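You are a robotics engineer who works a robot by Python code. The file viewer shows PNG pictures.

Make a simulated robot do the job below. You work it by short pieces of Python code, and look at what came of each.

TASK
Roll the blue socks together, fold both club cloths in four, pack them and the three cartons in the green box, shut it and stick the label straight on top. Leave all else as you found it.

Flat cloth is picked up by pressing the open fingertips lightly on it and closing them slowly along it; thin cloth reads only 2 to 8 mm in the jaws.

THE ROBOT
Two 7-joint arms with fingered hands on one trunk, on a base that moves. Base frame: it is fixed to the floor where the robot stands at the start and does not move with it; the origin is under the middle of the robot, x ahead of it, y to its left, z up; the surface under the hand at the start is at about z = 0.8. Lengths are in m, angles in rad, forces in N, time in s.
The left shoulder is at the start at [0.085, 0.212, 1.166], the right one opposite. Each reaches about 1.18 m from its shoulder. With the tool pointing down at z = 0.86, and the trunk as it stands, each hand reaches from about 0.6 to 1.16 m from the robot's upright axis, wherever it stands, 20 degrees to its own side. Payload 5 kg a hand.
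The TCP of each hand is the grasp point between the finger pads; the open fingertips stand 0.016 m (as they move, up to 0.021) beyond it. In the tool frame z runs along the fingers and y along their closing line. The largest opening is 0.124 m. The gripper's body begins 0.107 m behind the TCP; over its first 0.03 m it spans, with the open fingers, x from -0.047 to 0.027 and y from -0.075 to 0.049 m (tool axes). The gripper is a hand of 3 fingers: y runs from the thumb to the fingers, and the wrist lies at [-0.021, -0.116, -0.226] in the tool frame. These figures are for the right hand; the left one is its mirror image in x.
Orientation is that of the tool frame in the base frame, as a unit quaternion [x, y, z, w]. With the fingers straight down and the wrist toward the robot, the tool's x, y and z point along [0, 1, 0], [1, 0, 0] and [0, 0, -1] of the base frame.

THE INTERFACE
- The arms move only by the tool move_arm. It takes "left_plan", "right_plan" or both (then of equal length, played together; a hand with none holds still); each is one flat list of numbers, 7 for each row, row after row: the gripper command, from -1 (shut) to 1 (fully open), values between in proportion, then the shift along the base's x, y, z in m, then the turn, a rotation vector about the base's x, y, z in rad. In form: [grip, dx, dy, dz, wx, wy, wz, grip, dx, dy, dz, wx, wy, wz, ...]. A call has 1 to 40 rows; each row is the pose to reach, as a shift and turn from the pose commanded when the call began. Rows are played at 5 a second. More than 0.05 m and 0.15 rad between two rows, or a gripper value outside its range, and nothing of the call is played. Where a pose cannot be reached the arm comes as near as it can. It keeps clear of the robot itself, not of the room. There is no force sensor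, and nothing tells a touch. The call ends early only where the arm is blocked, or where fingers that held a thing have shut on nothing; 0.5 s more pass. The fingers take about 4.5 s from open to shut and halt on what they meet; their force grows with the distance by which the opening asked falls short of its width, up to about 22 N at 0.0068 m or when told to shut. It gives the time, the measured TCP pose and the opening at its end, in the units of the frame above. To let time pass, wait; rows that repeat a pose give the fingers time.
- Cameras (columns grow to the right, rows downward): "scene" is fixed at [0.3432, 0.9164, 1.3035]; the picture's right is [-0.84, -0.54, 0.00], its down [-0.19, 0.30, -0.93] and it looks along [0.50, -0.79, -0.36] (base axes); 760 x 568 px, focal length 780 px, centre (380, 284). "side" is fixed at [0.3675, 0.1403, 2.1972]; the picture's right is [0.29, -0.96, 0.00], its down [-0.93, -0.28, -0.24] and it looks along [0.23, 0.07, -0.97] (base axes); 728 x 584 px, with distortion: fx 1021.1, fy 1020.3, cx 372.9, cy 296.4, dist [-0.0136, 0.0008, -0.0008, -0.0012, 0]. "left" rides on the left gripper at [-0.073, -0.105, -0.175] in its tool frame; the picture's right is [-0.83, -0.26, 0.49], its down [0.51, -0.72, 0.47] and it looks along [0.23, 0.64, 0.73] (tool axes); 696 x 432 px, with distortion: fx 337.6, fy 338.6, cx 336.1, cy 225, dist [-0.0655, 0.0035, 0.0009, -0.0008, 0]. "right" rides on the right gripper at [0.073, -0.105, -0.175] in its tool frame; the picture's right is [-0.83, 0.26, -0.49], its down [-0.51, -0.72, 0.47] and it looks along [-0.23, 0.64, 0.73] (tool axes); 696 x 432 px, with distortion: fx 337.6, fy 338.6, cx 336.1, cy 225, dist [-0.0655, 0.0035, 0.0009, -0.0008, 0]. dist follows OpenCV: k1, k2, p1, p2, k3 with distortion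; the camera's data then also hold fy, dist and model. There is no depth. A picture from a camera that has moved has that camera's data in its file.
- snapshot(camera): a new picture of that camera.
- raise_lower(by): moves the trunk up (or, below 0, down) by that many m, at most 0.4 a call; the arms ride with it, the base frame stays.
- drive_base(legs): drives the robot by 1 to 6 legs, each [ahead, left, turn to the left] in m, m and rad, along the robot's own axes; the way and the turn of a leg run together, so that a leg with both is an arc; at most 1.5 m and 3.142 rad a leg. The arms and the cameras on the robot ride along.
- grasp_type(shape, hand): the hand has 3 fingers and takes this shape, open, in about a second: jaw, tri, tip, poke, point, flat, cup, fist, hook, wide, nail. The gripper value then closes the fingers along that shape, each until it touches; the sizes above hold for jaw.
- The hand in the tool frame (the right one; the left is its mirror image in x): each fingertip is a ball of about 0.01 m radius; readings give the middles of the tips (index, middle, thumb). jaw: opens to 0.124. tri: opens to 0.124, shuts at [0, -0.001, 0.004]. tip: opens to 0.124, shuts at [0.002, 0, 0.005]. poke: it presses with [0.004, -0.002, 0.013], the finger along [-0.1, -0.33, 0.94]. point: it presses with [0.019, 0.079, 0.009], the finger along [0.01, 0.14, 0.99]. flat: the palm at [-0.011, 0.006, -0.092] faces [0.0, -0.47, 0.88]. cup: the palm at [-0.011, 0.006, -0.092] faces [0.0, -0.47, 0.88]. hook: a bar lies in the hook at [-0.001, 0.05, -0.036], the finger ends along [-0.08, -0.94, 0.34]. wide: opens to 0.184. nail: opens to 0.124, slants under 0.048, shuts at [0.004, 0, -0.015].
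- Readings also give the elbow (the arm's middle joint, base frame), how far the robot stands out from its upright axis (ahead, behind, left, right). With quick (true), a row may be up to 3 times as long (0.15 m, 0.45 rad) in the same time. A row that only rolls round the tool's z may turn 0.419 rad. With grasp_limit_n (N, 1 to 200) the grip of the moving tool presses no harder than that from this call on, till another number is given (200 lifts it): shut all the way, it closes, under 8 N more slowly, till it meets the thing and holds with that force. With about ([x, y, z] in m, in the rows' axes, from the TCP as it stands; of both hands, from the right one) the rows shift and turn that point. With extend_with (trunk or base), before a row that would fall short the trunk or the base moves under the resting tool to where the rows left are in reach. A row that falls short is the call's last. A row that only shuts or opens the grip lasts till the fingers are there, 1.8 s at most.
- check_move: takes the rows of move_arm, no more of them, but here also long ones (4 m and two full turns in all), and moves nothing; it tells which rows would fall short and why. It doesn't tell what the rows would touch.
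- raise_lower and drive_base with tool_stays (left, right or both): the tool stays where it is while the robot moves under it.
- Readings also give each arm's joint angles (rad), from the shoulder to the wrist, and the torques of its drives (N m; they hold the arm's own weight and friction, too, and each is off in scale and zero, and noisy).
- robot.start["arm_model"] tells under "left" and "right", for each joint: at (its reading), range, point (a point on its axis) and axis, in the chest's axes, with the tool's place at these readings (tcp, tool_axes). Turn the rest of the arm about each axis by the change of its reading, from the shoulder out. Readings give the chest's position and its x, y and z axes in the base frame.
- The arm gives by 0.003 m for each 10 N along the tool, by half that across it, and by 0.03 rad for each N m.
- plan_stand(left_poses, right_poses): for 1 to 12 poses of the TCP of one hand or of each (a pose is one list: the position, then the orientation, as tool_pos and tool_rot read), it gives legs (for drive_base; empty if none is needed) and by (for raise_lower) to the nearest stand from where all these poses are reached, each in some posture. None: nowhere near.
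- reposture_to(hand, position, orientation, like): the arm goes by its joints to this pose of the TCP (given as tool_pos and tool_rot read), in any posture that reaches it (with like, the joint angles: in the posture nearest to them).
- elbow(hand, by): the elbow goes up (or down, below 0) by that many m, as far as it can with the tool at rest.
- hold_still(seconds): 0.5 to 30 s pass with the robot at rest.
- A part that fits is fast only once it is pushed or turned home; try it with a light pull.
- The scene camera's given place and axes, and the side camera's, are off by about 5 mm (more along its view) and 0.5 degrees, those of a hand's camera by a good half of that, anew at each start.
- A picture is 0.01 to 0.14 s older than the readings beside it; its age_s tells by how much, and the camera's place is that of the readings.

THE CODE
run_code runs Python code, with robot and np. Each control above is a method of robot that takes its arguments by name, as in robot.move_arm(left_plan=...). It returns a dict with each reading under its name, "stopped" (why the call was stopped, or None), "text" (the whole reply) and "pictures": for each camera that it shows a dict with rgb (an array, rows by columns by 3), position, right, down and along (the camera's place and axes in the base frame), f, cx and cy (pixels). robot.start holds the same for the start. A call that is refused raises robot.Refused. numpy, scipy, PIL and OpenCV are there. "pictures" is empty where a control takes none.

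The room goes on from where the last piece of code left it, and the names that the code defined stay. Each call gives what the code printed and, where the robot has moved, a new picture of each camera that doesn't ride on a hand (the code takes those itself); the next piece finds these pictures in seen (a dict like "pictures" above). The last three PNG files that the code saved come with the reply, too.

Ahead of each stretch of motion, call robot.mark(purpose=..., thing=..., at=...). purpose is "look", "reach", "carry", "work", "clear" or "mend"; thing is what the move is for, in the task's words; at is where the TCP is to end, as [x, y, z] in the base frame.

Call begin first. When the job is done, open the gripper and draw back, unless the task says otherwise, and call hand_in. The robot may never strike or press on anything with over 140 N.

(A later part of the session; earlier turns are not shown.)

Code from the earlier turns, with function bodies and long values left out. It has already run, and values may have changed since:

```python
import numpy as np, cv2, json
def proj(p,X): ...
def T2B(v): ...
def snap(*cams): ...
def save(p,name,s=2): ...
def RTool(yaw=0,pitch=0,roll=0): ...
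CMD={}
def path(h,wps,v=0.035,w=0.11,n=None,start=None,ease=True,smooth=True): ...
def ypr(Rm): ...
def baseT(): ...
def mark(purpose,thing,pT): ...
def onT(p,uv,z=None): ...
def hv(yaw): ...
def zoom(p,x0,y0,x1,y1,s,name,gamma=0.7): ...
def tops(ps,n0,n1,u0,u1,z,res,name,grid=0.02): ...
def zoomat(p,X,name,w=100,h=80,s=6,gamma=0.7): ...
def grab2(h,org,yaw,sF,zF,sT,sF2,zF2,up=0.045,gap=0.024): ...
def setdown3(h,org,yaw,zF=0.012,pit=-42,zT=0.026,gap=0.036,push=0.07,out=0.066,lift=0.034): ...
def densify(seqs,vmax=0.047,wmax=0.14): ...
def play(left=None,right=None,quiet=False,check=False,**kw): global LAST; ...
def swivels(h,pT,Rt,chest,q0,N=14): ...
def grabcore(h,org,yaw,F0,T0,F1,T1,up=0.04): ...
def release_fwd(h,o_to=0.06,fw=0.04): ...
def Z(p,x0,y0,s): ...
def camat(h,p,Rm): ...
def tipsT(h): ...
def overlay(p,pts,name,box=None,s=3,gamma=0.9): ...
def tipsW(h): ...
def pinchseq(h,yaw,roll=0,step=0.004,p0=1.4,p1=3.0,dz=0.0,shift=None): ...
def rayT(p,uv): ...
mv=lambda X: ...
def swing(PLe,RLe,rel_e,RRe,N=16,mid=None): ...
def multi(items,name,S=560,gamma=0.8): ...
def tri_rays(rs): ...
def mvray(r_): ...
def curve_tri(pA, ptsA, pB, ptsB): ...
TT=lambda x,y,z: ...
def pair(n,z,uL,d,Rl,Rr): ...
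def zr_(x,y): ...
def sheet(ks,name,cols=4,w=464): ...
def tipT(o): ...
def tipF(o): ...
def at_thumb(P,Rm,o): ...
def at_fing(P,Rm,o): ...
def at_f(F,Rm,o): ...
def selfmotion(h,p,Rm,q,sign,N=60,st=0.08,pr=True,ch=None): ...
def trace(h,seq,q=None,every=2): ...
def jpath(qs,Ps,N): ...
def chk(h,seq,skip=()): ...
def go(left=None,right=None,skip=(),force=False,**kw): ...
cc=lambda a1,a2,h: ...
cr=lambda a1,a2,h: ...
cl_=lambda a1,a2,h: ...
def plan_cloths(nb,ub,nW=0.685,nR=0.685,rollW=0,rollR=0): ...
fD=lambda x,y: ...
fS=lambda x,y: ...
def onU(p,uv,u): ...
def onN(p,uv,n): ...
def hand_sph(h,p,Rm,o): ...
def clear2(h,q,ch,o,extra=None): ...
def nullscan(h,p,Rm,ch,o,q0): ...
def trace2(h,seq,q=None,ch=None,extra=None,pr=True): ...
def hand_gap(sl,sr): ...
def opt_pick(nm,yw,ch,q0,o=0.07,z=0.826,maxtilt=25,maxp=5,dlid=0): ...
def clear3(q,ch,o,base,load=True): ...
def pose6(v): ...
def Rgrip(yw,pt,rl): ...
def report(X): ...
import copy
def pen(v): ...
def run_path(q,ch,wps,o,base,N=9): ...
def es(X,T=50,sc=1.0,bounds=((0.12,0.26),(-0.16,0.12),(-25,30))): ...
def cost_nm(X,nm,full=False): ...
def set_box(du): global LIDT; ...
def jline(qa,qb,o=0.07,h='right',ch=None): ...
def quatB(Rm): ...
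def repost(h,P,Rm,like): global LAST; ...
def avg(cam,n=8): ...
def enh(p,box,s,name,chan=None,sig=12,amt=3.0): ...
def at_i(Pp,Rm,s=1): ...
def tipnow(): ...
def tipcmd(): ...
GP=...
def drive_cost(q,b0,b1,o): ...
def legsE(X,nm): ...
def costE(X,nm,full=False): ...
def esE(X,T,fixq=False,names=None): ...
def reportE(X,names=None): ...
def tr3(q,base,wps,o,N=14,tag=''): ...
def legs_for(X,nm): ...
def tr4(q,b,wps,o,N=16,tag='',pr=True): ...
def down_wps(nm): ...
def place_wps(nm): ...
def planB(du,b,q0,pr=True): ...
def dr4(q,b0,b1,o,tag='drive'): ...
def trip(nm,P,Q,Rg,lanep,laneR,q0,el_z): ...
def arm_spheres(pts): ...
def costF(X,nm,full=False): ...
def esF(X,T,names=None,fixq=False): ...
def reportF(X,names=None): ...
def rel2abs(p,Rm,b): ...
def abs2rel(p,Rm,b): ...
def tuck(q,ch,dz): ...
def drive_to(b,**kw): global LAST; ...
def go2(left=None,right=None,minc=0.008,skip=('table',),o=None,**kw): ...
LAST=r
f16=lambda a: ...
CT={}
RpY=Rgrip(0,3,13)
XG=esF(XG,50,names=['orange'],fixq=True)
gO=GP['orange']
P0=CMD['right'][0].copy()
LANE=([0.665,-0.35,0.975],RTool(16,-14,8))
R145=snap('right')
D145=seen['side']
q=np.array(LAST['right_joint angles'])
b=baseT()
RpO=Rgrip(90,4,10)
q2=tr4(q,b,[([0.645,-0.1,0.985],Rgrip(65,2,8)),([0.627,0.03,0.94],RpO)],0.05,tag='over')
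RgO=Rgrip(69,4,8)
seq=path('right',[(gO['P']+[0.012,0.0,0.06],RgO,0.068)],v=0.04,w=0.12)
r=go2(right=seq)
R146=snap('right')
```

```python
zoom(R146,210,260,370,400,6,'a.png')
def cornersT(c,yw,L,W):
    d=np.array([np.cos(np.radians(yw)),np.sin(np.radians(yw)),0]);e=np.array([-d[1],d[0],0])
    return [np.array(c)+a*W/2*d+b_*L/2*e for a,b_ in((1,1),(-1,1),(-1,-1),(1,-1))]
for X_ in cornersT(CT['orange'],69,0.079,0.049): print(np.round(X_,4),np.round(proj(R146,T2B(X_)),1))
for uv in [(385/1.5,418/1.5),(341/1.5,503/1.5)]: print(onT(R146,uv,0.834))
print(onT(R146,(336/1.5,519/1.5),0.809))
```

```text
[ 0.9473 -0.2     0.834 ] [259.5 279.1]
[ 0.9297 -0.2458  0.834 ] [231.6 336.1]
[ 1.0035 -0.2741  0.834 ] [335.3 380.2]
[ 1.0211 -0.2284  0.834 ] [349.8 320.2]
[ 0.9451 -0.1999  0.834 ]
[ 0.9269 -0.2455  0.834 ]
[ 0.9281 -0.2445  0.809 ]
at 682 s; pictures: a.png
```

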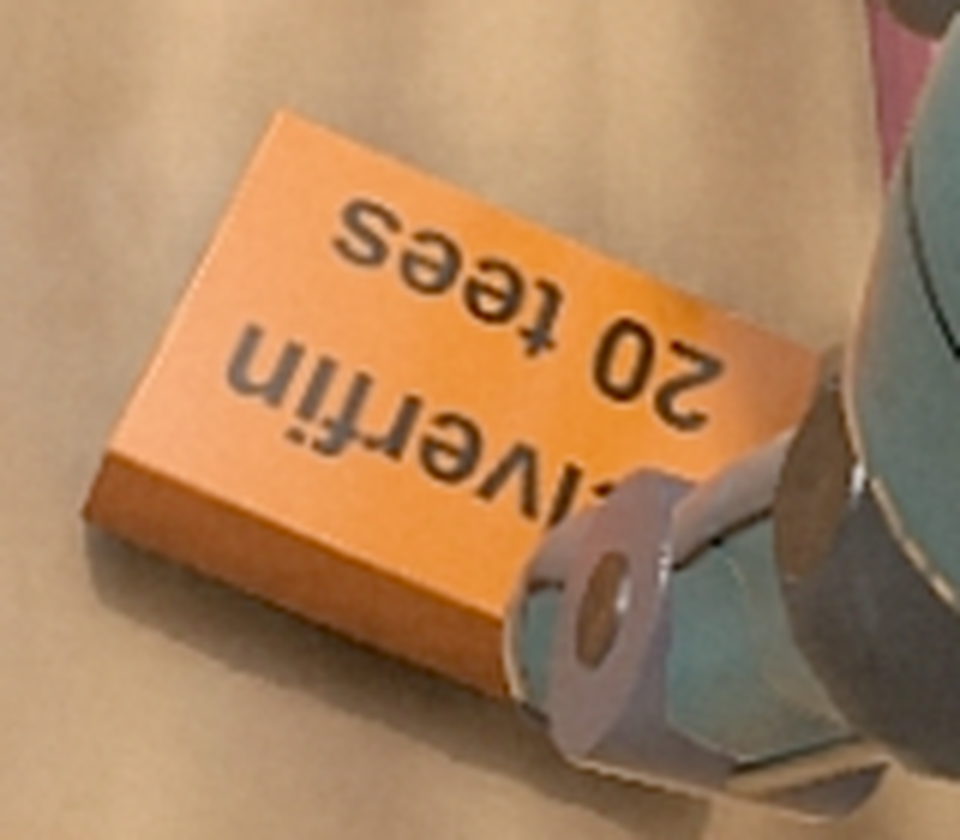

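```python
POg=np.array([0.9695,-0.2357,0.829])
seq=path('right',[(POg+[0.002,0,0.025],RgO,0.068),(POg,RgO,0.068)],n=4)
seq+=[(POg,RgO,0.0)]
r=go2(right=seq,o=0.068,grasp_limit_n=10)
print(r['right_opening'])
R147=snap('right');save(R147,'a.png',1.5)
```

```text
right q [ 0.63  0.6  -0.19  1.18  1.31 -1.42 -1.08] elbow [ 0.53 -0.41  1.04] err 0.0003 margin 0.54 q6max -1.42 {'lid': 0.035, 'board': 0.054, 'wall': 0.068, 'table': 0.052}
stopped: None clock 684.7
left [0.6419 0.4489 1.0201] ypr [-34.8   5.3   0. ] err mm [ 0.2 -0.1 -0.3] open 0.06 elbow [0.15  0.711 1.356] 
   q [0.974, 1.546, -1.173, 2.182, 1.513, -0.579, -0.22] tq [15.97, 16.82, 9.26, 1.08, 0.39, 2.14, -0.15]
right [ 0.9693 -0.2359  0.8291] ypr [69.6  4.2  8.2] err mm [-0.2 -0.2  0.1] open 0.045 elbow [ 0.53  -0.405  1.041] 
   q [0.63, 0.599, -0.194, 1.182, 1.316, -1.419, -1.082] tq [32.25, 20.52, 7.35, 15.83, 1.25, -0.17, -0.68]
0.045
at 685 s; pictures: scene, side, a.png
```

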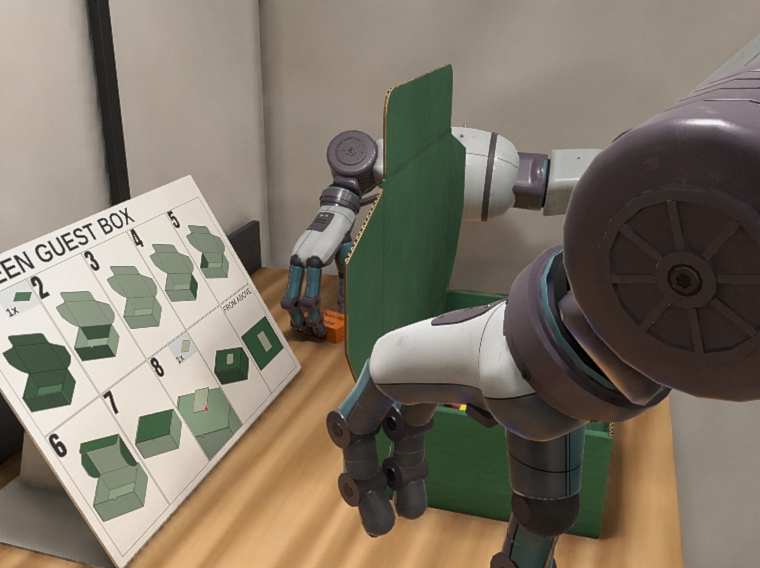

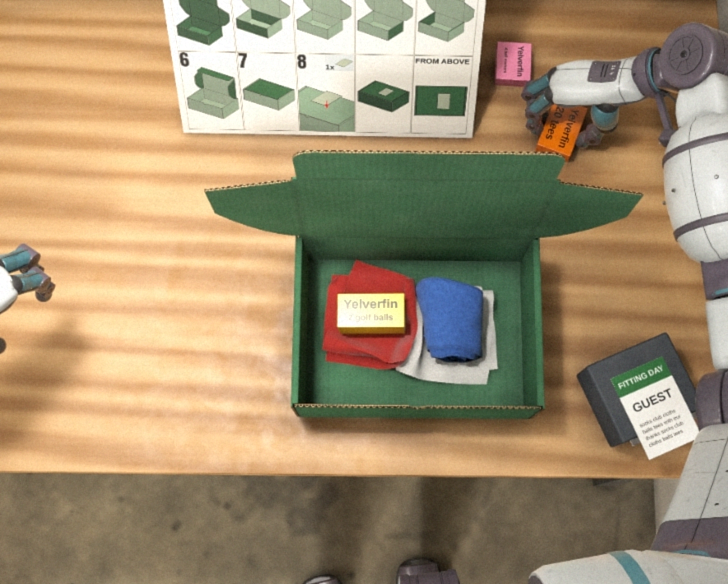

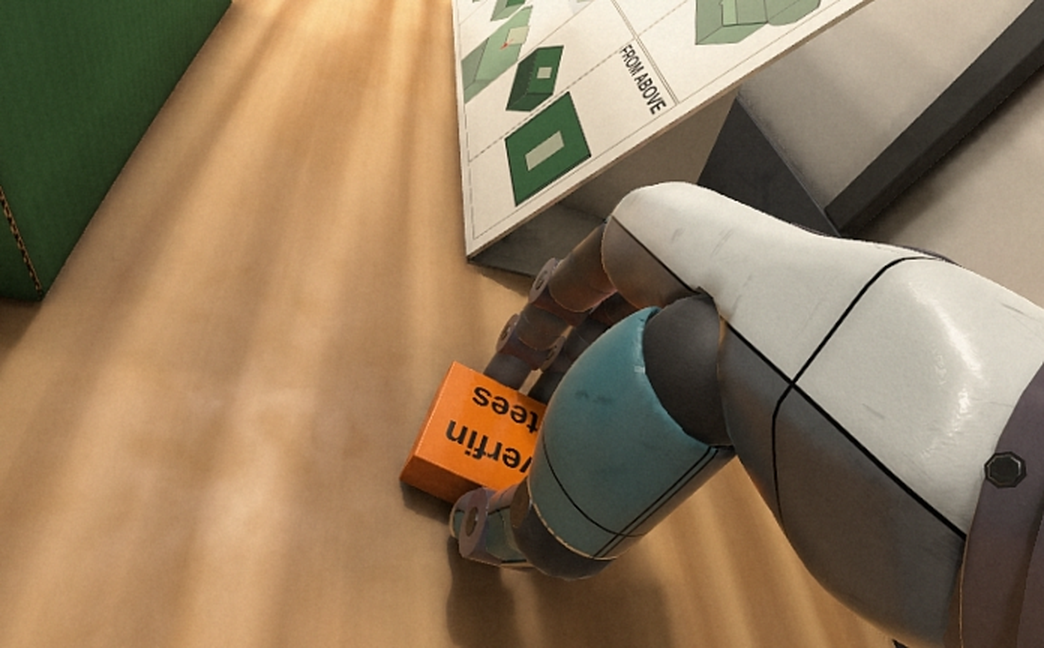

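```python
q=np.array(LAST['right_joint angles']);b=baseT();Q=(-0.17,0.022,10.15)
for lane in [([1.055,-0.35,0.975],RTool(16,-14,8)),([1.07,-0.355,0.975],RTool(30,-14,8)),([1.08,-0.36,0.975],RTool(45,-14,8)),([1.08,-0.365,0.975],RTool(60,-14,8)),([1.08,-0.36,0.975],RTool(45,-14,18))]:
    print(lane[0],ypr(lane[1]))
    ql=tr4(q,b,[(POg+[0.004,-0.004,0.05],RgO),lane],0.047,tag='lift')
    dr4(ql,b,Q,0.047)
    q2=tr4(ql,Q,[([0.645,-0.12,0.985],Rgrip(70,0,8)),([0.627,0.03,0.94],Rgrip(90,4,8))],0.05,tag='over')
```

```text
[1.055, -0.35, 0.975] [ 16. -14.   8.]
    lift [ 0.84  0.71 -0.22  1.21  0.91 -1.49 -0.13] elb [ 0.58 -0.44  1.12] err 0.0003 marg 0.52 q6 -1.44 {'lid': 0.04, 'wall': 0.037}
    drive tcp [ 0.66 -0.35  0.98] {'lid': 0.038, 'wall': 0.042, 'load': 0.031}
    over [ 1.    0.3  -0.44  1.02  1.24 -1.58 -1.08] elb [ 0.26 -0.24  1.1 ] err 0.0 marg 0.43 q6 -1.49 {'lid': 0.031, 'wall': 0.047, 'bF': 0.05, 'bR': 0.047, 'bL': 0.046}
[1.07, -0.355, 0.975] [ 30. -14.   8.]
    lift [ 0.94  0.69 -0.27  1.05  0.99 -1.51 -0.43] elb [ 0.61 -0.43  1.14] err 0.0002 marg 0.49 q6 -1.44 {'lid': 0.039, 'wall': 0.044, 'back': 0.054}
    drive tcp [ 0.68 -0.36  0.98] {'lid': 0.028, 'wall': 0.05, 'back': 0.054, 'load': 0.036}
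    over [ 1.    0.3  -0.44  1.02  1.24 -1.58 -1.08] elb [ 0.26 -0.24  1.1 ] err 0.0 marg 0.43 q6 -1.52 {'lid': 0.028, 'bF': 0.05, 'bR': 0.046, 'bL': 0.046}
[1.08, -0.36, 0.975] [ 45. -14.   8.]
    lift [ 1.05  0.66 -0.33  0.88  1.05 -1.56 -0.75] elb [ 0.64 -0.41  1.17] err 0.0003 marg 0.44 q6 -1.43 {'lid': 0.038, 'wall': 0.051, 'back': 0.047}
    drive tcp [ 0.69 -0.36  0.98] {'lid': 0.022, 'wall': 0.051, 'back': 0.047, 'load': 0.044}
    over [ 1.    0.3  -0.44  1.02  1.24 -1.58 -1.08] elb [ 0.26 -0.24  1.1 ] err 0.0 marg 0.43 q6 -1.56 {'lid': 0.026, 'bF': 0.05, 'bR': 0.046, 'bL': 0.046, 'load': 0.058}
[1.08, -0.365, 0.975] [ 60. -14.   8.]
    lift [ 1.14  0.64 -0.39  0.74  1.09 -1.62 -1.04] elb [ 0.66 -0.39  1.19] err 0.0003 marg 0.38 q6 -1.43 {'lid': 0.038, 'wall': 0.048, 'back': 0.042}
    drive tcp [ 0.69 -0.37  0.98] {'lid': 0.017, 'wall': 0.048, 'back': 0.042, 'load': 0.053}
    over [ 1.    0.3  -0.44  1.02  1.24 -1.58 -1.08] elb [ 0.26 -0.24  1.1 ] err 0.0 marg 0.38 q6 -1.57 {'lid': 0.031, 'bF': 0.05, 'bR': 0.046, 'bL': 0.046, 'load': 0.056}
[1.08, -0.36, 0.975] [ 45. -14.  18.]
    lift [ 1.19  0.61 -0.35  0.59  1.11 -1.62 -0.84] elb [ 0.67 -0.38  1.21] err 0.0003 marg 0.38 q6 -1.43 {'lid': 0.038, 'wall': 0.022, 'back': 0.034}
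    drive tcp [ 0.69 -0.36  0.98] {'lid': 0.024, 'wall': 0.022, 'back': 0.034, 'load': 0.043}
    over [ 1.    0.3  -0.44  1.02  1.24 -1.58 -1.08] elb [ 0.26 -0.24  1.1 ] err 0.0001 marg 0.38 q6 -1.56 {'lid': 0.021, 'wall': 0.045, 'bF': 0.05, 'bR': 0.046, 'bL': 0.046, 'load': 0.059}
at 685 s; pictures: none, as the robot has not moved
```

```python
lane=([1.075,-0.368,0.975],RTool(45,-14,8))
ql=tr4(q,b,[(POg+[0.004,-0.004,0.05],RgO),lane],0.047,tag='lift');dr4(ql,b,Q,0.047)
mark('carry','orange carton',[0.626,0.03,0.842])
seq=path('right',[(POg+[0.004,-0.004,0.05],RgO,0.0),(lane[0],lane[1],0.0)],v=0.035,w=0.09)
r=go2(right=seq,o=0.047,minc=0.025)
if r['right_opening']>0.04 and not r['stopped']:
    r=drive_to(Q)
R148=snap('right');save(R148,'a.png',1.5)
```

```text
lift [ 1.04  0.68 -0.32  0.89  1.06 -1.56 -0.75] elb [ 0.63 -0.41  1.17] err 0.0003 marg 0.44 q6 -1.43 {'lid': 0.038, 'wall': 0.043, 'back': 0.052}
    drive tcp [ 0.68 -0.37  0.98] {'lid': 0.031, 'wall': 0.043, 'back': 0.052, 'load': 0.051}
  right q [ 1.05  0.67 -0.33  0.88  1.06 -1.56 -0.76] elbow [ 0.63 -0.41  1.17] err 0.0 margin 0.44 q6max -1.44 {'lid': 0.038, 'board': 0.063, 'wall': 0.043, 'back': 0.052}
stopped: None clock 687.2
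left [0.6416 0.4489 1.0204] ypr [-34.8   5.3   0.1] err mm [-0.1 -0.1  0. ] open 0.06 elbow [0.15  0.711 1.356] 
   q [0.974, 1.546, -1.173, 2.183, 1.513, -0.579, -0.22] tq [15.64, 15.92, 9.4, 1.04, 0.5, 2.14, -0.02]
right [ 1.0749 -0.3679  0.9754] ypr [ 45.2 -14.    8.1] err mm [-0.1  0.1  0.4] open 0.045 elbow [ 0.636 -0.411  1.168] 
   q [1.049, 0.67, -0.325, 0.873, 1.056, -1.56, -0.763] tq [39.75, 17.81, 6.08, 15.59, 0.71, -0.09, -0.72]
stopped: None clock 690.3
left [0.2435 0.4485 1.0196] ypr [-34.8   5.3   0. ] err mm [0. 0. 0.] open 0.06 elbow [-0.249  0.71   1.356] 
   q [0.974, 1.546, -1.173, 2.182, 1.513, -0.579, -0.22] tq [16.49, 17.33, 9.47, 1.96, 0.55, 2.04, -0.14]
right [ 0.6768 -0.3684  0.9746] ypr [ 45.3 -13.9   8.1] err mm [0. 0. 0.] open 0.045 elbow [ 0.236 -0.411  1.168] 
   q [1.047, 0.67, -0.325, 0.874, 1.056, -1.559, -0.763] tq [41.03, 17.21, 6.54, 15.57, 0.77, -0.24, -0.73]
base [-0.1744  0.0241 10.3034]
at 690 s; pictures: scene, side, a.png
```

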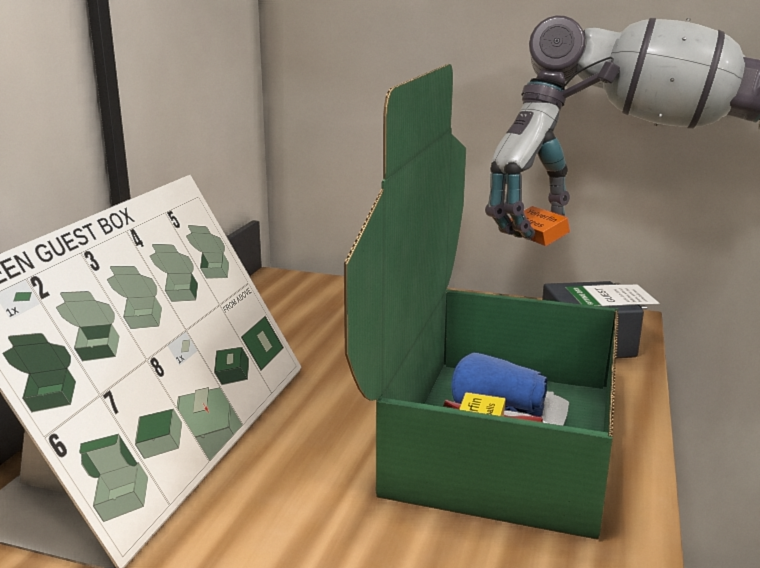

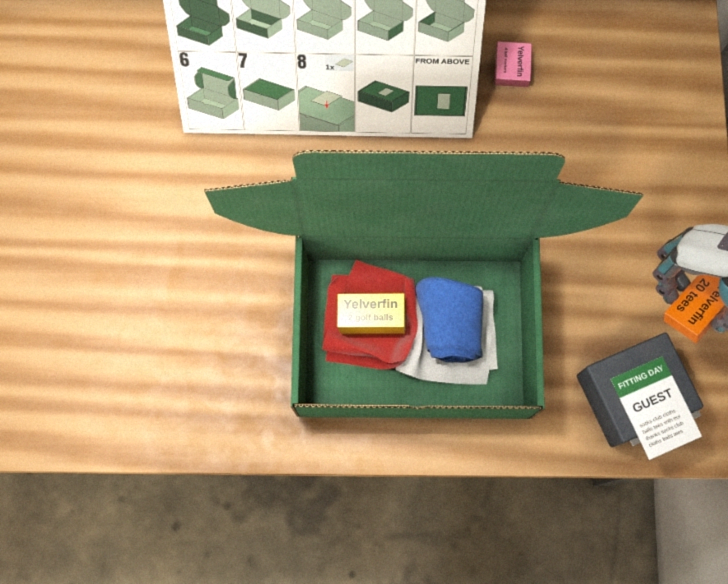

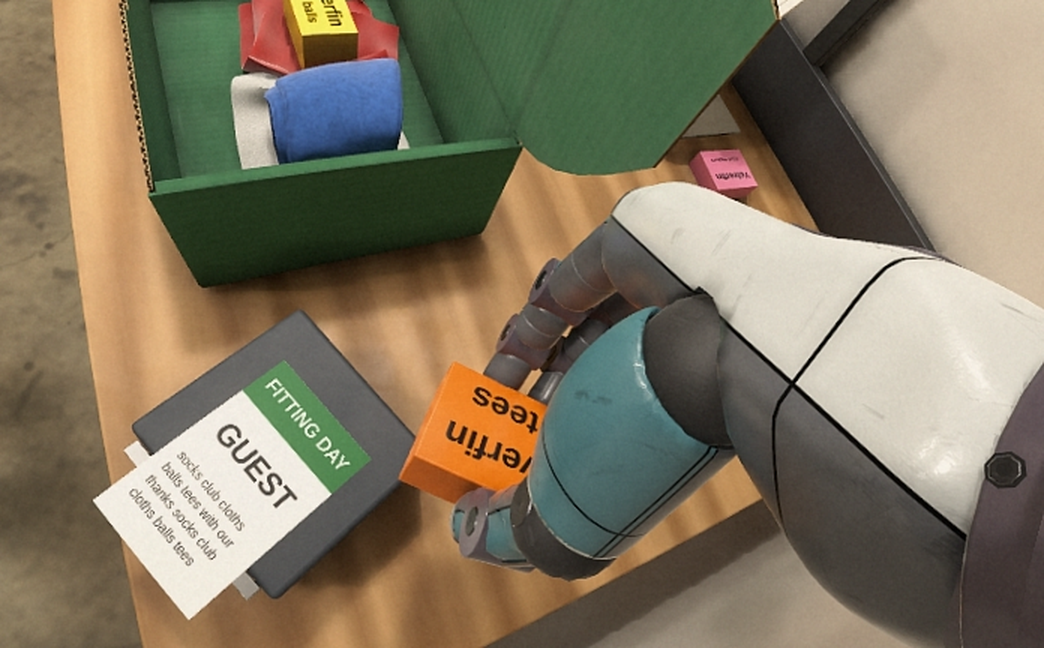

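```python
RpO=Rgrip(90,4,8)
seq=path('right',[([0.645,-0.14,0.985],Rgrip(70,0,8),0.0),([0.627,0.0,0.962],Rgrip(86,3,8),0.0),([0.623,0.028,0.89],RpO,0.0)],v=0.04,w=0.1)
r=go2(right=seq,o=0.047,minc=0.012)
R149=snap('right');save(R149,'a.png',1.5)
```

```text
right q [ 0.98  0.28 -0.44  0.93  1.22 -1.53 -1.17] elbow [ 0.25 -0.23  1.09] err 0.0 margin 0.42 q6max -1.53 {'lid': 0.034, 'wall': 0.056, 'disp': 0.067, 'bF': 0.042, 'bR': 0.048, 'bL': 0.029}
stopped: None clock 693.8
left [0.2431 0.4483 1.0201] ypr [-34.8   5.3   0. ] err mm [-0.4 -0.2  0.5] open 0.06 elbow [-0.249  0.71   1.356] 
   q [0.974, 1.546, -1.173, 2.182, 1.513, -0.579, -0.22] tq [15.5, 15.56, 9.14, 1.24, 0.34, 2.03, -0.09]
right [0.6229 0.0281 0.8904] ypr [90.3  4.1  8.2] err mm [-0.1  0.1  0.4] open 0.0444 elbow [ 0.252 -0.233  1.092] 
   q [0.983, 0.272, -0.431, 0.918, 1.215, -1.531, -1.169] tq [43.79, 3.89, 4.63, 17.05, 1.18, -0.26, -0.6]
at 694 s; pictures: scene, side, a.png
```

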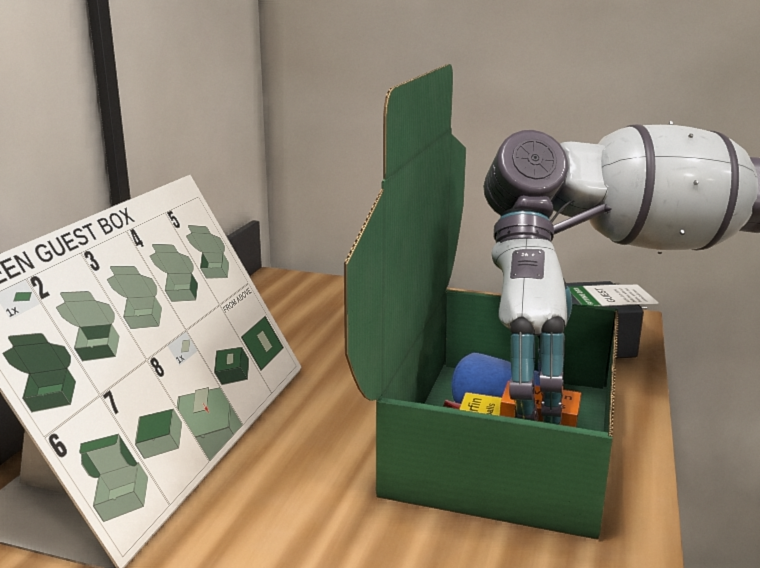

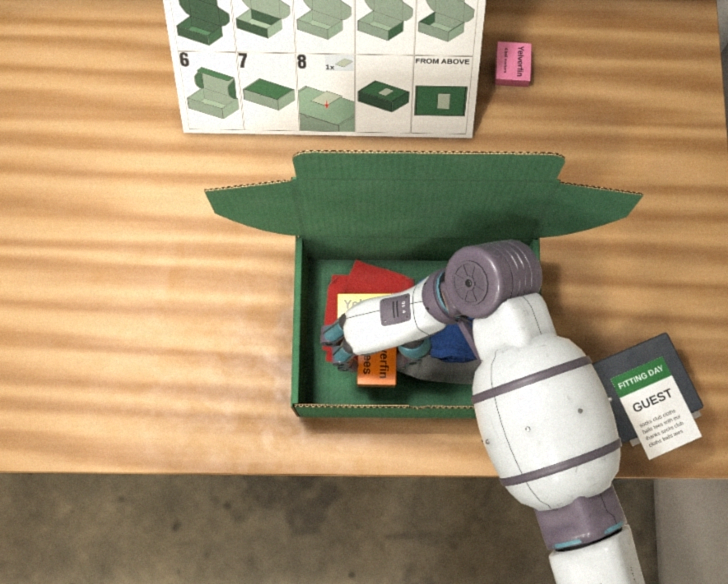

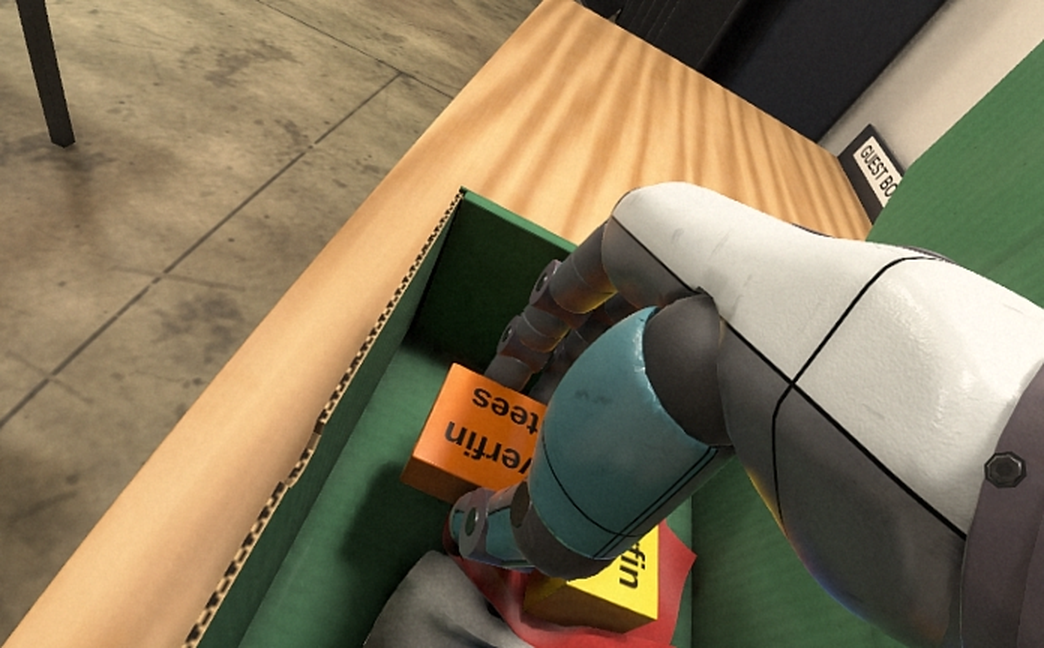

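```python
zoom(seen['side'],320,280,440,400,7,'a.png');zoom(seen['scene'],440,360,600,440,6,'b.png')
print(onT(R149,(526/1.5,613/1.5),0.823),onT(R149,(659/1.5,618/1.5),0.868))
print(onT(R149,(453/1.5,362/1.5),0.895),onT(R149,(412/1.5,456/1.5),0.895))
print(onT(seen['side'],(376,384),0.895))
```

```text
[ 0.6712 -0.0118  0.823 ] [ 0.715 -0.008  0.868]
[0.5866 0.0511 0.895 ] [0.5861 0.002  0.895 ]
[0.5916 0.0296 0.895 ]
at 694 s; pictures: a.png, b.png
```

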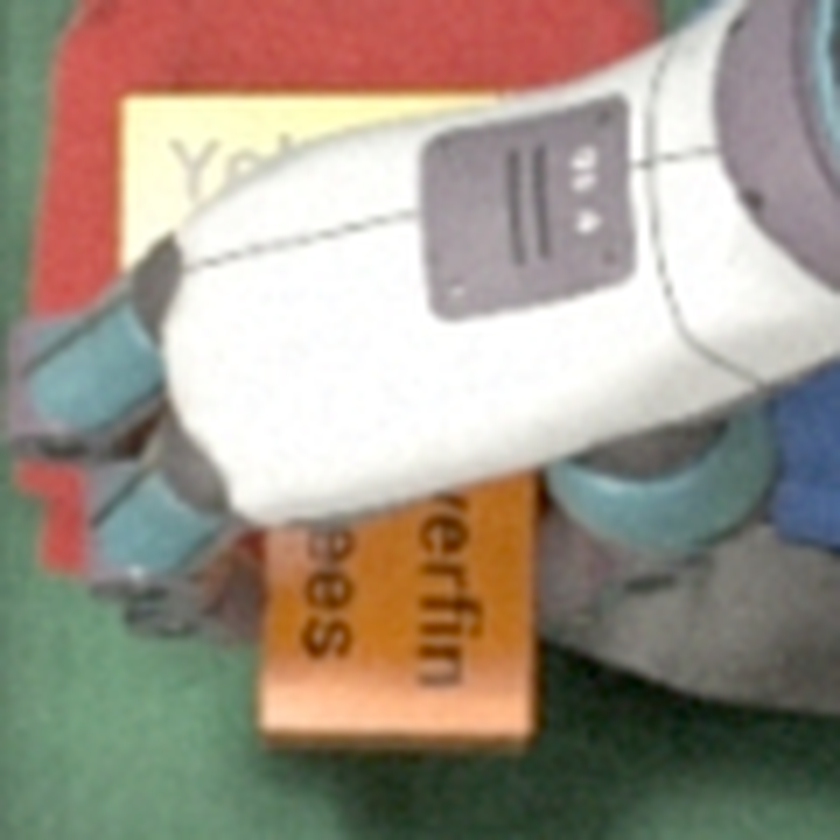

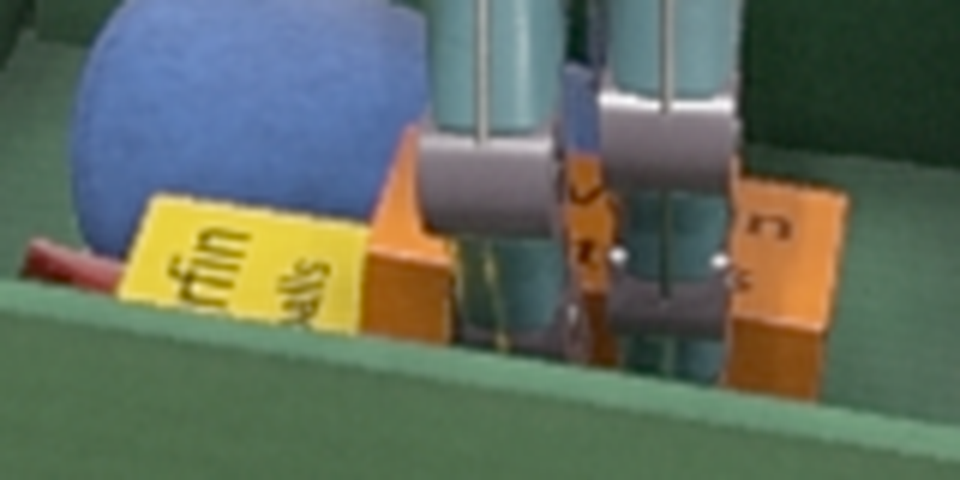

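```python
PpO=np.array([0.6215,0.031,0.840])
seq=path('right',[([0.6205,0.030,0.862],RpO,0.0),(PpO,RpO,0.0)],n=4)
r=go2(right=seq,o=0.047,minc=0.012)
R150=snap('right')
mark('clear','orange carton',[0.625,0.02,0.95])
seq=[(PpO,RpO,0.062)]+path('right',[([0.622,0.03,0.895],RpO,0.062)],n=3,start=(PpO,RpO,0.062))
r=go2(right=seq,minc=0.012)
R151=snap('right');save(R150,'a.png',1.2);save(R151,'b.png',1.2)
```

```text
right q [ 0.97  0.25 -0.44  0.82  1.2  -1.47 -1.25] elbow [ 0.25 -0.22  1.09] err 0.0003 margin 0.49 q6max -1.47 {'lid': 0.036, 'bF': 0.039, 'bL': 0.022, 'table': 0.063}
stopped: None clock 695.0
left [0.2434 0.4486 1.0199] ypr [-34.8   5.3   0. ] err mm [-0.1  0.1  0.3] open 0.06 elbow [-0.249  0.71   1.356] 
   q [0.974, 1.546, -1.173, 2.182, 1.513, -0.579, -0.22] tq [16.36, 16.05, 8.92, 1.53, 0.57, 2.1, -0.12]
right [0.6212 0.0319 0.8399] ypr [90.3  4.1  8.2] err mm [-0.3  0.9 -0.1] open 0.0444 elbow [ 0.249 -0.219  1.085] 
   q [0.97, 0.244, -0.436, 0.82, 1.203, -1.471, -1.25] tq [43.12, 3.91, 3.54, 16.24, 1.13, -0.38, -0.59]
  right q [ 0.98  0.27 -0.43  0.94  1.21 -1.54 -1.16] elbow [ 0.25 -0.23  1.09] err 0.0 margin 0.47 q6max -1.47 {'lid': 0.036, 'bF': 0.041, 'bL': 0.018, 'table': 0.063}
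stopped: None clock 696.9
left [0.2432 0.4483 1.0195] ypr [-34.8   5.3   0. ] err mm [-0.3 -0.2 -0.1] open 0.06 elbow [-0.249  0.71   1.356] 
   q [0.974, 1.546, -1.173, 2.182, 1.513, -0.579, -0.222] tq [16.36, 16.89, 10.17, 2.03, 0.28, 2.04, -0.09]
right [0.6214 0.0297 0.895 ] ypr [90.3  4.   8.2] err mm [-0.6 -0.3  0. ] open 0.0615 elbow [ 0.251 -0.232  1.09 ] 
   q [0.979, 0.272, -0.424, 0.937, 1.21, -1.538, -1.157] tq [44.15, 3.24, 5.12, 16.6, 1.3, -0.36, -0.69]
at 697 s; pictures: scene, side, a.png, b.png
```

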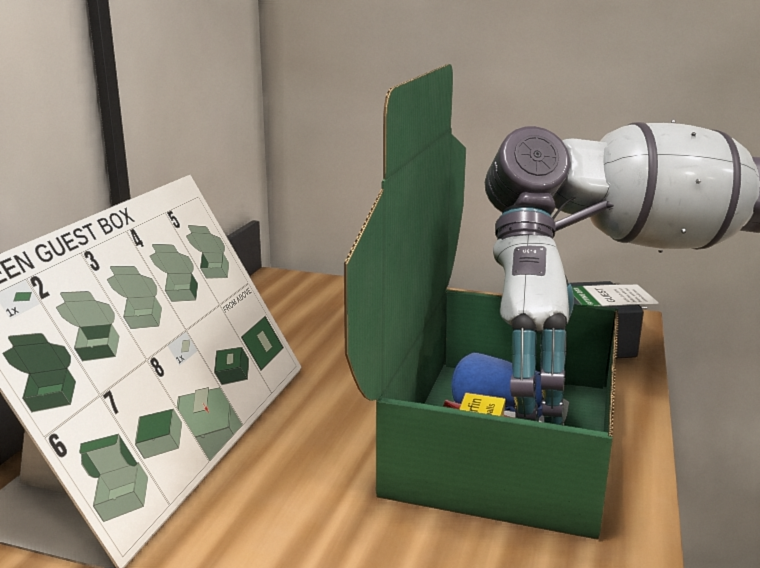

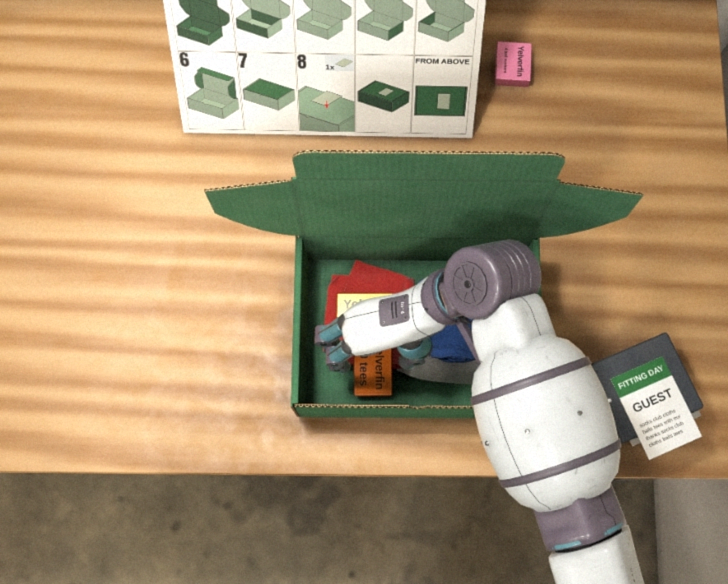

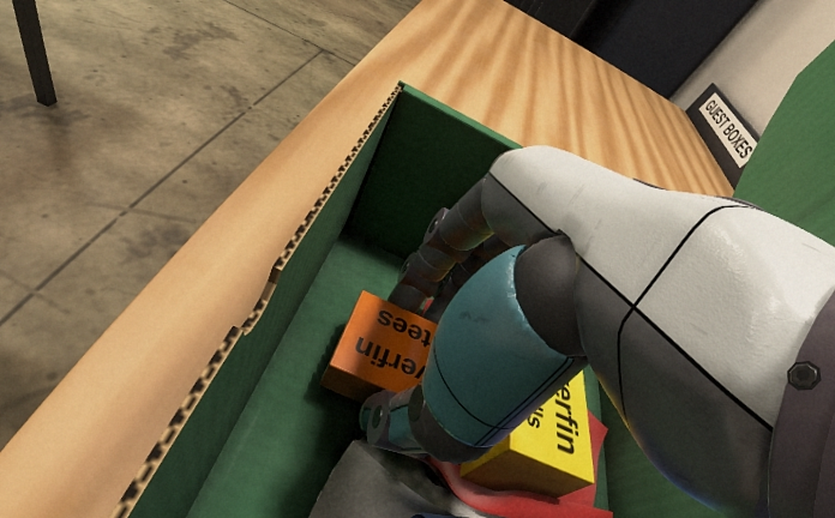

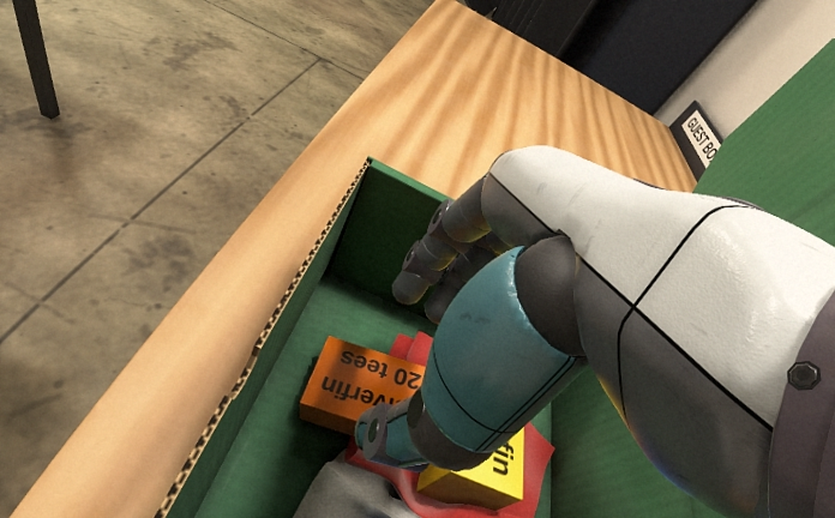

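```python
q=np.array(LAST['right_joint angles']);b=baseT();gP=GP['pink']
for lane in [([0.64,-0.368,0.975],RTool(45,-14,8)),([0.64,-0.375,0.975],RTool(60,-14,8)),([0.65,-0.38,0.975],RTool(60,-10,3))]:
  print(lane[0],ypr(lane[1]))
  ql=tr4(q,b,[([0.625,0.0,0.962],Rgrip(86,3,8)),([0.635,-0.14,0.985],Rgrip(72,0,8)),lane],0.066,tag='lane')
  for pn in (0.24,0.265):
    bp=(pn,0.022,10.2);dr4(ql,b,bp,0.066,tag='drv %.3f'%pn)
    for pt,rl in ((5,-3),(5,-8),(8,-3)):
        RgP=Rgrip(86.8,pt,rl)
        qp=tr4(ql,bp,[(gP['P']+[0.005,-0.012,0.05],RgP),(gP['P'],RgP)],0.066,tag='pick %d %d'%(pt,rl))
```

```text
[0.64, -0.368, 0.975] [ 45. -14.   8.]
    lane [ 0.91  0.72 -0.25  1.08  1.08 -1.6  -0.68] elb [ 0.2  -0.44  1.14] err 0.0 marg 0.4 q6 -1.57 {'lid': 0.036, 'wall': 0.036, 'disp': 0.058, 'bF': 0.045, 'bR': 0.047, 'bL': 0.038}
    drv 0.240 tcp [ 1.05 -0.37  0.98] {'lid': 0.027, 'wall': 0.032, 'disp': 0.058, 'load': 0.052}
    pick 5 -3 [ 0.89  0.46 -0.3   0.85  1.26 -1.42 -1.51] elb [ 0.64 -0.33  1.08] err 0.0003 marg 0.42 q6 -1.42 {'lid': 0.004, 'board': 0.02, 'wall': 0.046, 'back': 0.058}
    pick 5 -8 [ 0.82  0.48 -0.28  0.96  1.26 -1.36 -1.51] elb [ 0.62 -0.34  1.06] err 0.0003 marg 0.42 q6 -1.36 {'lid': 0.003, 'board': 0.016, 'wall': 0.046}
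    pick 8 -3 [ 0.89  0.45 -0.27  0.82  1.3  -1.43 -1.54] elb [ 0.64 -0.33  1.08] err 0.0002 marg 0.42 q6 -1.43 {'lid': 0.005, 'board': 0.022, 'wall': 0.045, 'back': 0.059}
    drv 0.265 tcp [ 1.08 -0.37  0.98] {'lid': 0.026, 'wall': 0.032, 'disp': 0.058, 'back': 0.048, 'load': 0.052}
    pick 5 -3 [ 0.81  0.49 -0.29  0.98  1.27 -1.43 -1.45] elb [ 0.64 -0.34  1.06] err 0.0003 marg 0.41 q6 -1.43 {'lid': 0.013, 'board': 0.02, 'wall': 0.045, 'back': 0.05}
    pick 5 -8 [ 0.75  0.51 -0.27  1.08  1.27 -1.36 -1.46] elb [ 0.62 -0.36  1.05] err 0.0002 marg 0.42 q6 -1.36 {'lid': 0.013, 'board': 0.016, 'wall': 0.045, 'back': 0.05}
    pick 8 -3 [ 0.8   0.48 -0.26  0.96  1.31 -1.43 -1.48] elb [ 0.64 -0.34  1.06] err 0.0002 marg 0.42 q6 -1.43 {'lid': 0.015, 'board': 0.022, 'wall': 0.044, 'back': 0.05}
[0.64, -0.375, 0.975] [ 60. -14.   8.]
    lane [ 0.98  0.71 -0.31  0.97  1.13 -1.67 -0.96] elb [ 0.22 -0.43  1.16] err 0.0 marg 0.34 q6 -1.57 {'lid': 0.036, 'wall': 0.036, 'disp': 0.058, 'bF': 0.045, 'bR': 0.047, 'bL': 0.038}
    drv 0.240 tcp [ 1.05 -0.38  0.98] {'lid': 0.022, 'wall': 0.033, 'disp': 0.058}
    pick 5 -3 [ 0.89  0.46 -0.3   0.85  1.26 -1.42 -1.51] elb [ 0.64 -0.33  1.08] err 0.0003 marg 0.35 q6 -1.42 {'lid': 0.004, 'board': 0.02, 'wall': 0.048, 'back': 0.058}
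    pick 5 -8 [ 0.82  0.48 -0.28  0.96  1.26 -1.36 -1.51] elb [ 0.62 -0.34  1.06] err 0.0003 marg 0.35 q6 -1.36 {'lid': 0.003, 'board': 0.016, 'wall': 0.048}
    pick 8 -3 [ 0.89  0.45 -0.27  0.82  1.3  -1.43 -1.54] elb [ 0.64 -0.33  1.08] err 0.0003 marg 0.35 q6 -1.43 {'lid': 0.005, 'board': 0.022, 'wall': 0.047, 'back': 0.058}
    drv 0.265 tcp [ 1.08 -0.38  0.98] {'lid': 0.024, 'wall': 0.033, 'disp': 0.058, 'back': 0.043}
    pick 5 -3 [ 0.81  0.49 -0.29  0.98  1.27 -1.43 -1.45] elb [ 0.64 -0.34  1.06] err 0.0003 marg 0.35 q6 -1.43 {'lid': 0.013, 'board': 0.02, 'wall': 0.046, 'back': 0.045}
    pick 5 -8 [ 0.75  0.5  -0.27  1.08  1.26 -1.36 -1.46] elb [ 0.62 -0.36  1.05] err 0.0003 marg 0.35 q6 -1.36 {'lid': 0.013, 'board': 0.016, 'wall': 0.046, 'back': 0.047}
    pick 8 -3 [ 0.8   0.48 -0.26  0.96  1.31 -1.43 -1.48] elb [ 0.64 -0.34  1.06] err 0.0003 marg 0.35 q6 -1.43 {'lid': 0.015, 'board': 0.022, 'wall': 0.046, 'back': 0.046}
[0.65, -0.38, 0.975] [ 60. -10.   3.]
    lane [ 0.93  0.73 -0.26  1.04  1.14 -1.59 -0.98] elb [ 0.21 -0.44  1.14] err 0.0 marg 0.4 q6 -1.57 {'lid': 0.036, 'wall': 0.027, 'bF': 0.045, 'bR': 0.048, 'bL': 0.039}
    drv 0.240 tcp [ 1.06 -0.38  0.98] {'lid': 0.029, 'wall': 0.023}
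    pick 5 -3 [ 0.89  0.46 -0.3   0.85  1.26 -1.42 -1.51] elb [ 0.64 -0.33  1.08] err 0.0003 marg 0.42 q6 -1.42 {'lid': 0.004, 'board': 0.02, 'wall': 0.039, 'back': 0.058}
    pick 5 -8 [ 0.82  0.48 -0.28  0.96  1.26 -1.36 -1.51] elb [ 0.62 -0.34  1.06] err 0.0003 marg 0.43 q6 -1.36 {'lid': 0.003, 'board': 0.016, 'wall': 0.038}
    pick 8 -3 [ 0.89  0.45 -0.27  0.82  1.3  -1.43 -1.54] elb [ 0.64 -0.33  1.08] err 0.0003 marg 0.42 q6 -1.43 {'lid': 0.005, 'board': 0.022, 'wall': 0.038, 'back': 0.058}
    drv 0.265 tcp [ 1.09 -0.38  0.98] {'lid': 0.031, 'wall': 0.023, 'back': 0.052}
    pick 5 -3 [ 0.81  0.49 -0.29  0.98  1.27 -1.43 -1.45] elb [ 0.64 -0.34  1.06] err 0.0003 marg 0.42 q6 -1.43 {'lid': 0.013, 'board': 0.02, 'wall': 0.038, 'back': 0.055}
    pick 5 -8 [ 0.75  0.5  -0.27  1.08  1.26 -1.36 -1.46] elb [ 0.62 -0.36  1.05] err 0.0003 marg 0.43 q6 -1.36 {'lid': 0.013, 'board': 0.016, 'wall': 0.037, 'back': 0.055}
    pick 8 -3 [ 0.8   0.48 -0.26  0.96  1.31 -1.43 -1.48] elb [ 0.64 -0.34  1.06] err 0.0003 marg 0.42 q6 -1.43 {'lid': 0.015, 'board': 0.022, 'wall': 0.037, 'back': 0.055}
at 697 s; pictures: none, as the robot has not moved
```

```python
qo=tr4(q,b,[([0.63,-0.02,0.97],Rgrip(84,3,8))],0.066,tag='over')
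XG['Q']=b.copy();XG['q']=qo
Xa=copy.deepcopy(XG);Xa['pink']=np.array([6,-3,0.01,-0.012,0.64,-0.372,0.975,50,-14,8,0.27,0.022])
Xa=esF(Xa,45,names=['pink'],fixq=True);reportF(Xa,['pink'])
Xb=copy.deepcopy(XG);Xb['pink'][4]-=0.02
Xb=esF(Xb,40,names=['pink'],fixq=True);reportF(Xb,['pink'])
```

```text
over [ 0.98  0.37 -0.37  1.11  1.22 -1.61 -0.99] elb [ 0.25 -0.28  1.1 ] err 0.0 marg 0.4 q6 -1.54 {'lid': 0.033, 'bF': 0.044, 'bL': 0.021}
2303 {'pink': 9.3} 1.9
Q [-0.174  0.024 10.303] [ 0.98  0.37 -0.37  1.11  1.22 -1.61 -0.99] elbow [ 0.25 -0.28  1.1 ]
pink [6.0, -2.78, 0.0, -0.02, 0.64, -0.37, 0.98, 35.22, -28.44, 5.04, 0.27, 0.0] 0.62 2.02
     out 0.02 [ 1.03  0.69 -0.4   0.99  0.91 -1.69 -0.51] {'lid': 0.049, 'disp': 0.049}
     drv 0.08 [ 1.03  0.69 -0.4   0.99  0.91 -1.69 -0.51] {'lid': 0.048, 'wall': 0.048}
     pick 5.42 [ 0.8   0.49 -0.3   1.01  1.29 -1.41 -1.42] {'lid': 0.033, 'board': 0.037, 'wall': 0.044, 'back': 0.044}
2065 {'pink': 8.3} 1.9
Q [-0.174  0.024 10.303] [ 0.98  0.37 -0.37  1.11  1.22 -1.61 -0.99] elbow [ 0.25 -0.28  1.1 ]
pink [6.0, -2.41, 0.03, 0.0, 0.65, -0.35, 0.98, -22.32, 3.62, 11.94, 0.27, 0.01] 0.58 3.77
     out 0.02 [ 0.52  0.59  0.05  1.62  0.36 -1.32  0.61] {'lid': 0.049, 'disp': 0.049}
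     drv 0.02 [ 0.52  0.59  0.05  1.62  0.36 -1.32  0.61] {'lid': 0.049}
     pick 2.69 [ 0.82  0.54 -0.41  1.    1.39 -1.37 -1.42] {'lid': 0.041, 'board': 0.038, 'wall': 0.046, 'rail': 0.048}
at 697 s; pictures: none, as the robot has not moved
```

```python
print(np.round(Xa['pink'],4))
x=Xa['pink'];laneP=pose6(x[4:10]);RgP=Rgrip(86.8,6,-3)
ql=tr4(q,b,[([0.625,0.0,0.962],Rgrip(86,3,8)),([0.632,-0.14,0.985],RTool(70,-8,7)),laneP],0.066,tag='lane')
for bp in [(0.268,0.0,10.3),(0.268,0.006,10.3)]:
    dr4(ql,b,bp,0.066)
    qp=tr4(ql,bp,[(gP['P']+[0.002,-0.016,0.05],RgP),(gP['P'],RgP)],0.066,tag='pick')
```

```text
[  6.      -2.7758   0.0044  -0.0153   0.6429  -0.3748   0.9751  35.2202 -28.4402   5.036    0.27     0.004 ]
    lane [ 1.03  0.69 -0.39  0.98  0.9  -1.69 -0.51] elb [ 0.23 -0.41  1.16] err 0.0 marg 0.32 q6 -1.57 {'lid': 0.036, 'disp': 0.049, 'bF': 0.045, 'bR': 0.04, 'bL': 0.038}
    drive tcp [ 1.09 -0.4   0.98] {'lid': 0.038, 'wall': 0.041, 'disp': 0.049, 'rail': 0.057, 'back': 0.026}
    pick [ 0.8   0.48 -0.3   1.01  1.28 -1.41 -1.42] elb [ 0.64 -0.36  1.06] err 0.0 marg 0.33 q6 -1.41 {'lid': 0.025, 'board': 0.022, 'wall': 0.043, 'rail': 0.059, 'back': 0.03}
    drive tcp [ 1.09 -0.39  0.98] {'lid': 0.037, 'wall': 0.047, 'disp': 0.049, 'rail': 0.057, 'back': 0.026}
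    pick [ 0.8   0.48 -0.29  1.    1.29 -1.41 -1.43] elb [ 0.64 -0.36  1.06] err 0.0 marg 0.33 q6 -1.41 {'lid': 0.023, 'board': 0.022, 'wall': 0.049, 'rail': 0.059, 'back': 0.03}
at 697 s; pictures: none, as the robot has not moved
```

```python
laneP=(np.array([0.637,-0.372,0.977]),laneP[1])
mark('reach','pink carton',gP['P'])
seq=path('right',[([0.625,0.0,0.962],Rgrip(86,3,8),0.066),([0.632,-0.14,0.987],RTool(70,-8,7),0.066),(laneP[0],laneP[1],0.066)],v=0.045,w=0.11)
r=go2(right=seq,minc=0.012)
q=np.array(LAST['right_joint angles']);b=baseT();bp=(0.268,0.002,10.3);dr4(q,b,bp,0.066)
r=drive_to(bp)
R152=snap('right');save(R152,'a.png',1.2)
```

```text
right q [ 1.02  0.69 -0.39  1.01  0.9  -1.69 -0.5 ] elbow [ 0.23 -0.42  1.16] err 0.0 margin 0.31 q6max -1.56 {'lid': 0.038, 'wall': 0.062, 'disp': 0.051, 'bF': 0.043, 'bR': 0.042, 'bL': 0.037}
stopped: None clock 700.2
left [0.2433 0.4483 1.02  ] ypr [-34.8   5.3   0. ] err mm [-0.2 -0.3  0.4] open 0.06 elbow [-0.249  0.71   1.356] 
   q [0.974, 1.546, -1.173, 2.182, 1.513, -0.579, -0.22] tq [15.86, 15.6, 9.76, 2.22, 0.27, 1.91, 0.0]
right [ 0.6367 -0.3725  0.9772] ypr [ 35.  -28.2   5.2] err mm [-0.3 -0.5  0.2] open 0.0651 elbow [ 0.228 -0.419  1.162] 
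   q [1.019, 0.691, -0.4, 1.007, 0.913, -1.689, -0.49] tq [40.11, 16.19, 7.93, 14.72, 0.49, -0.2, -0.91]
    drive tcp [ 1.08 -0.39  0.97] {'lid': 0.031, 'wall': 0.042, 'disp': 0.048, 'rail': 0.058, 'back': 0.029, 'load': 0.057}
stopped: None clock 703.1
left [0.6838 0.4273 1.0204] ypr [-34.5   5.4   0.1] err mm [0. 0. 0.] open 0.06 elbow [0.192 0.687 1.356] 
   q [0.974, 1.546, -1.173, 2.182, 1.513, -0.579, -0.22] tq [15.67, 16.25, 8.98, 1.82, 0.31, 2.15, -0.02]
right [ 1.0813 -0.3915  0.9788] ypr [ 35.2 -28.3   4.8] err mm [0. 0. 0.] open 0.0651 elbow [ 0.674 -0.44   1.162] 
   q [1.021, 0.691, -0.403, 1.009, 0.909, -1.689, -0.489] tq [38.78, 17.12, 7.17, 14.41, 0.31, -0.22, -0.75]
base [ 0.2691 -0.0025 10.2461]
at 703 s; pictures: scene, side, a.png
```

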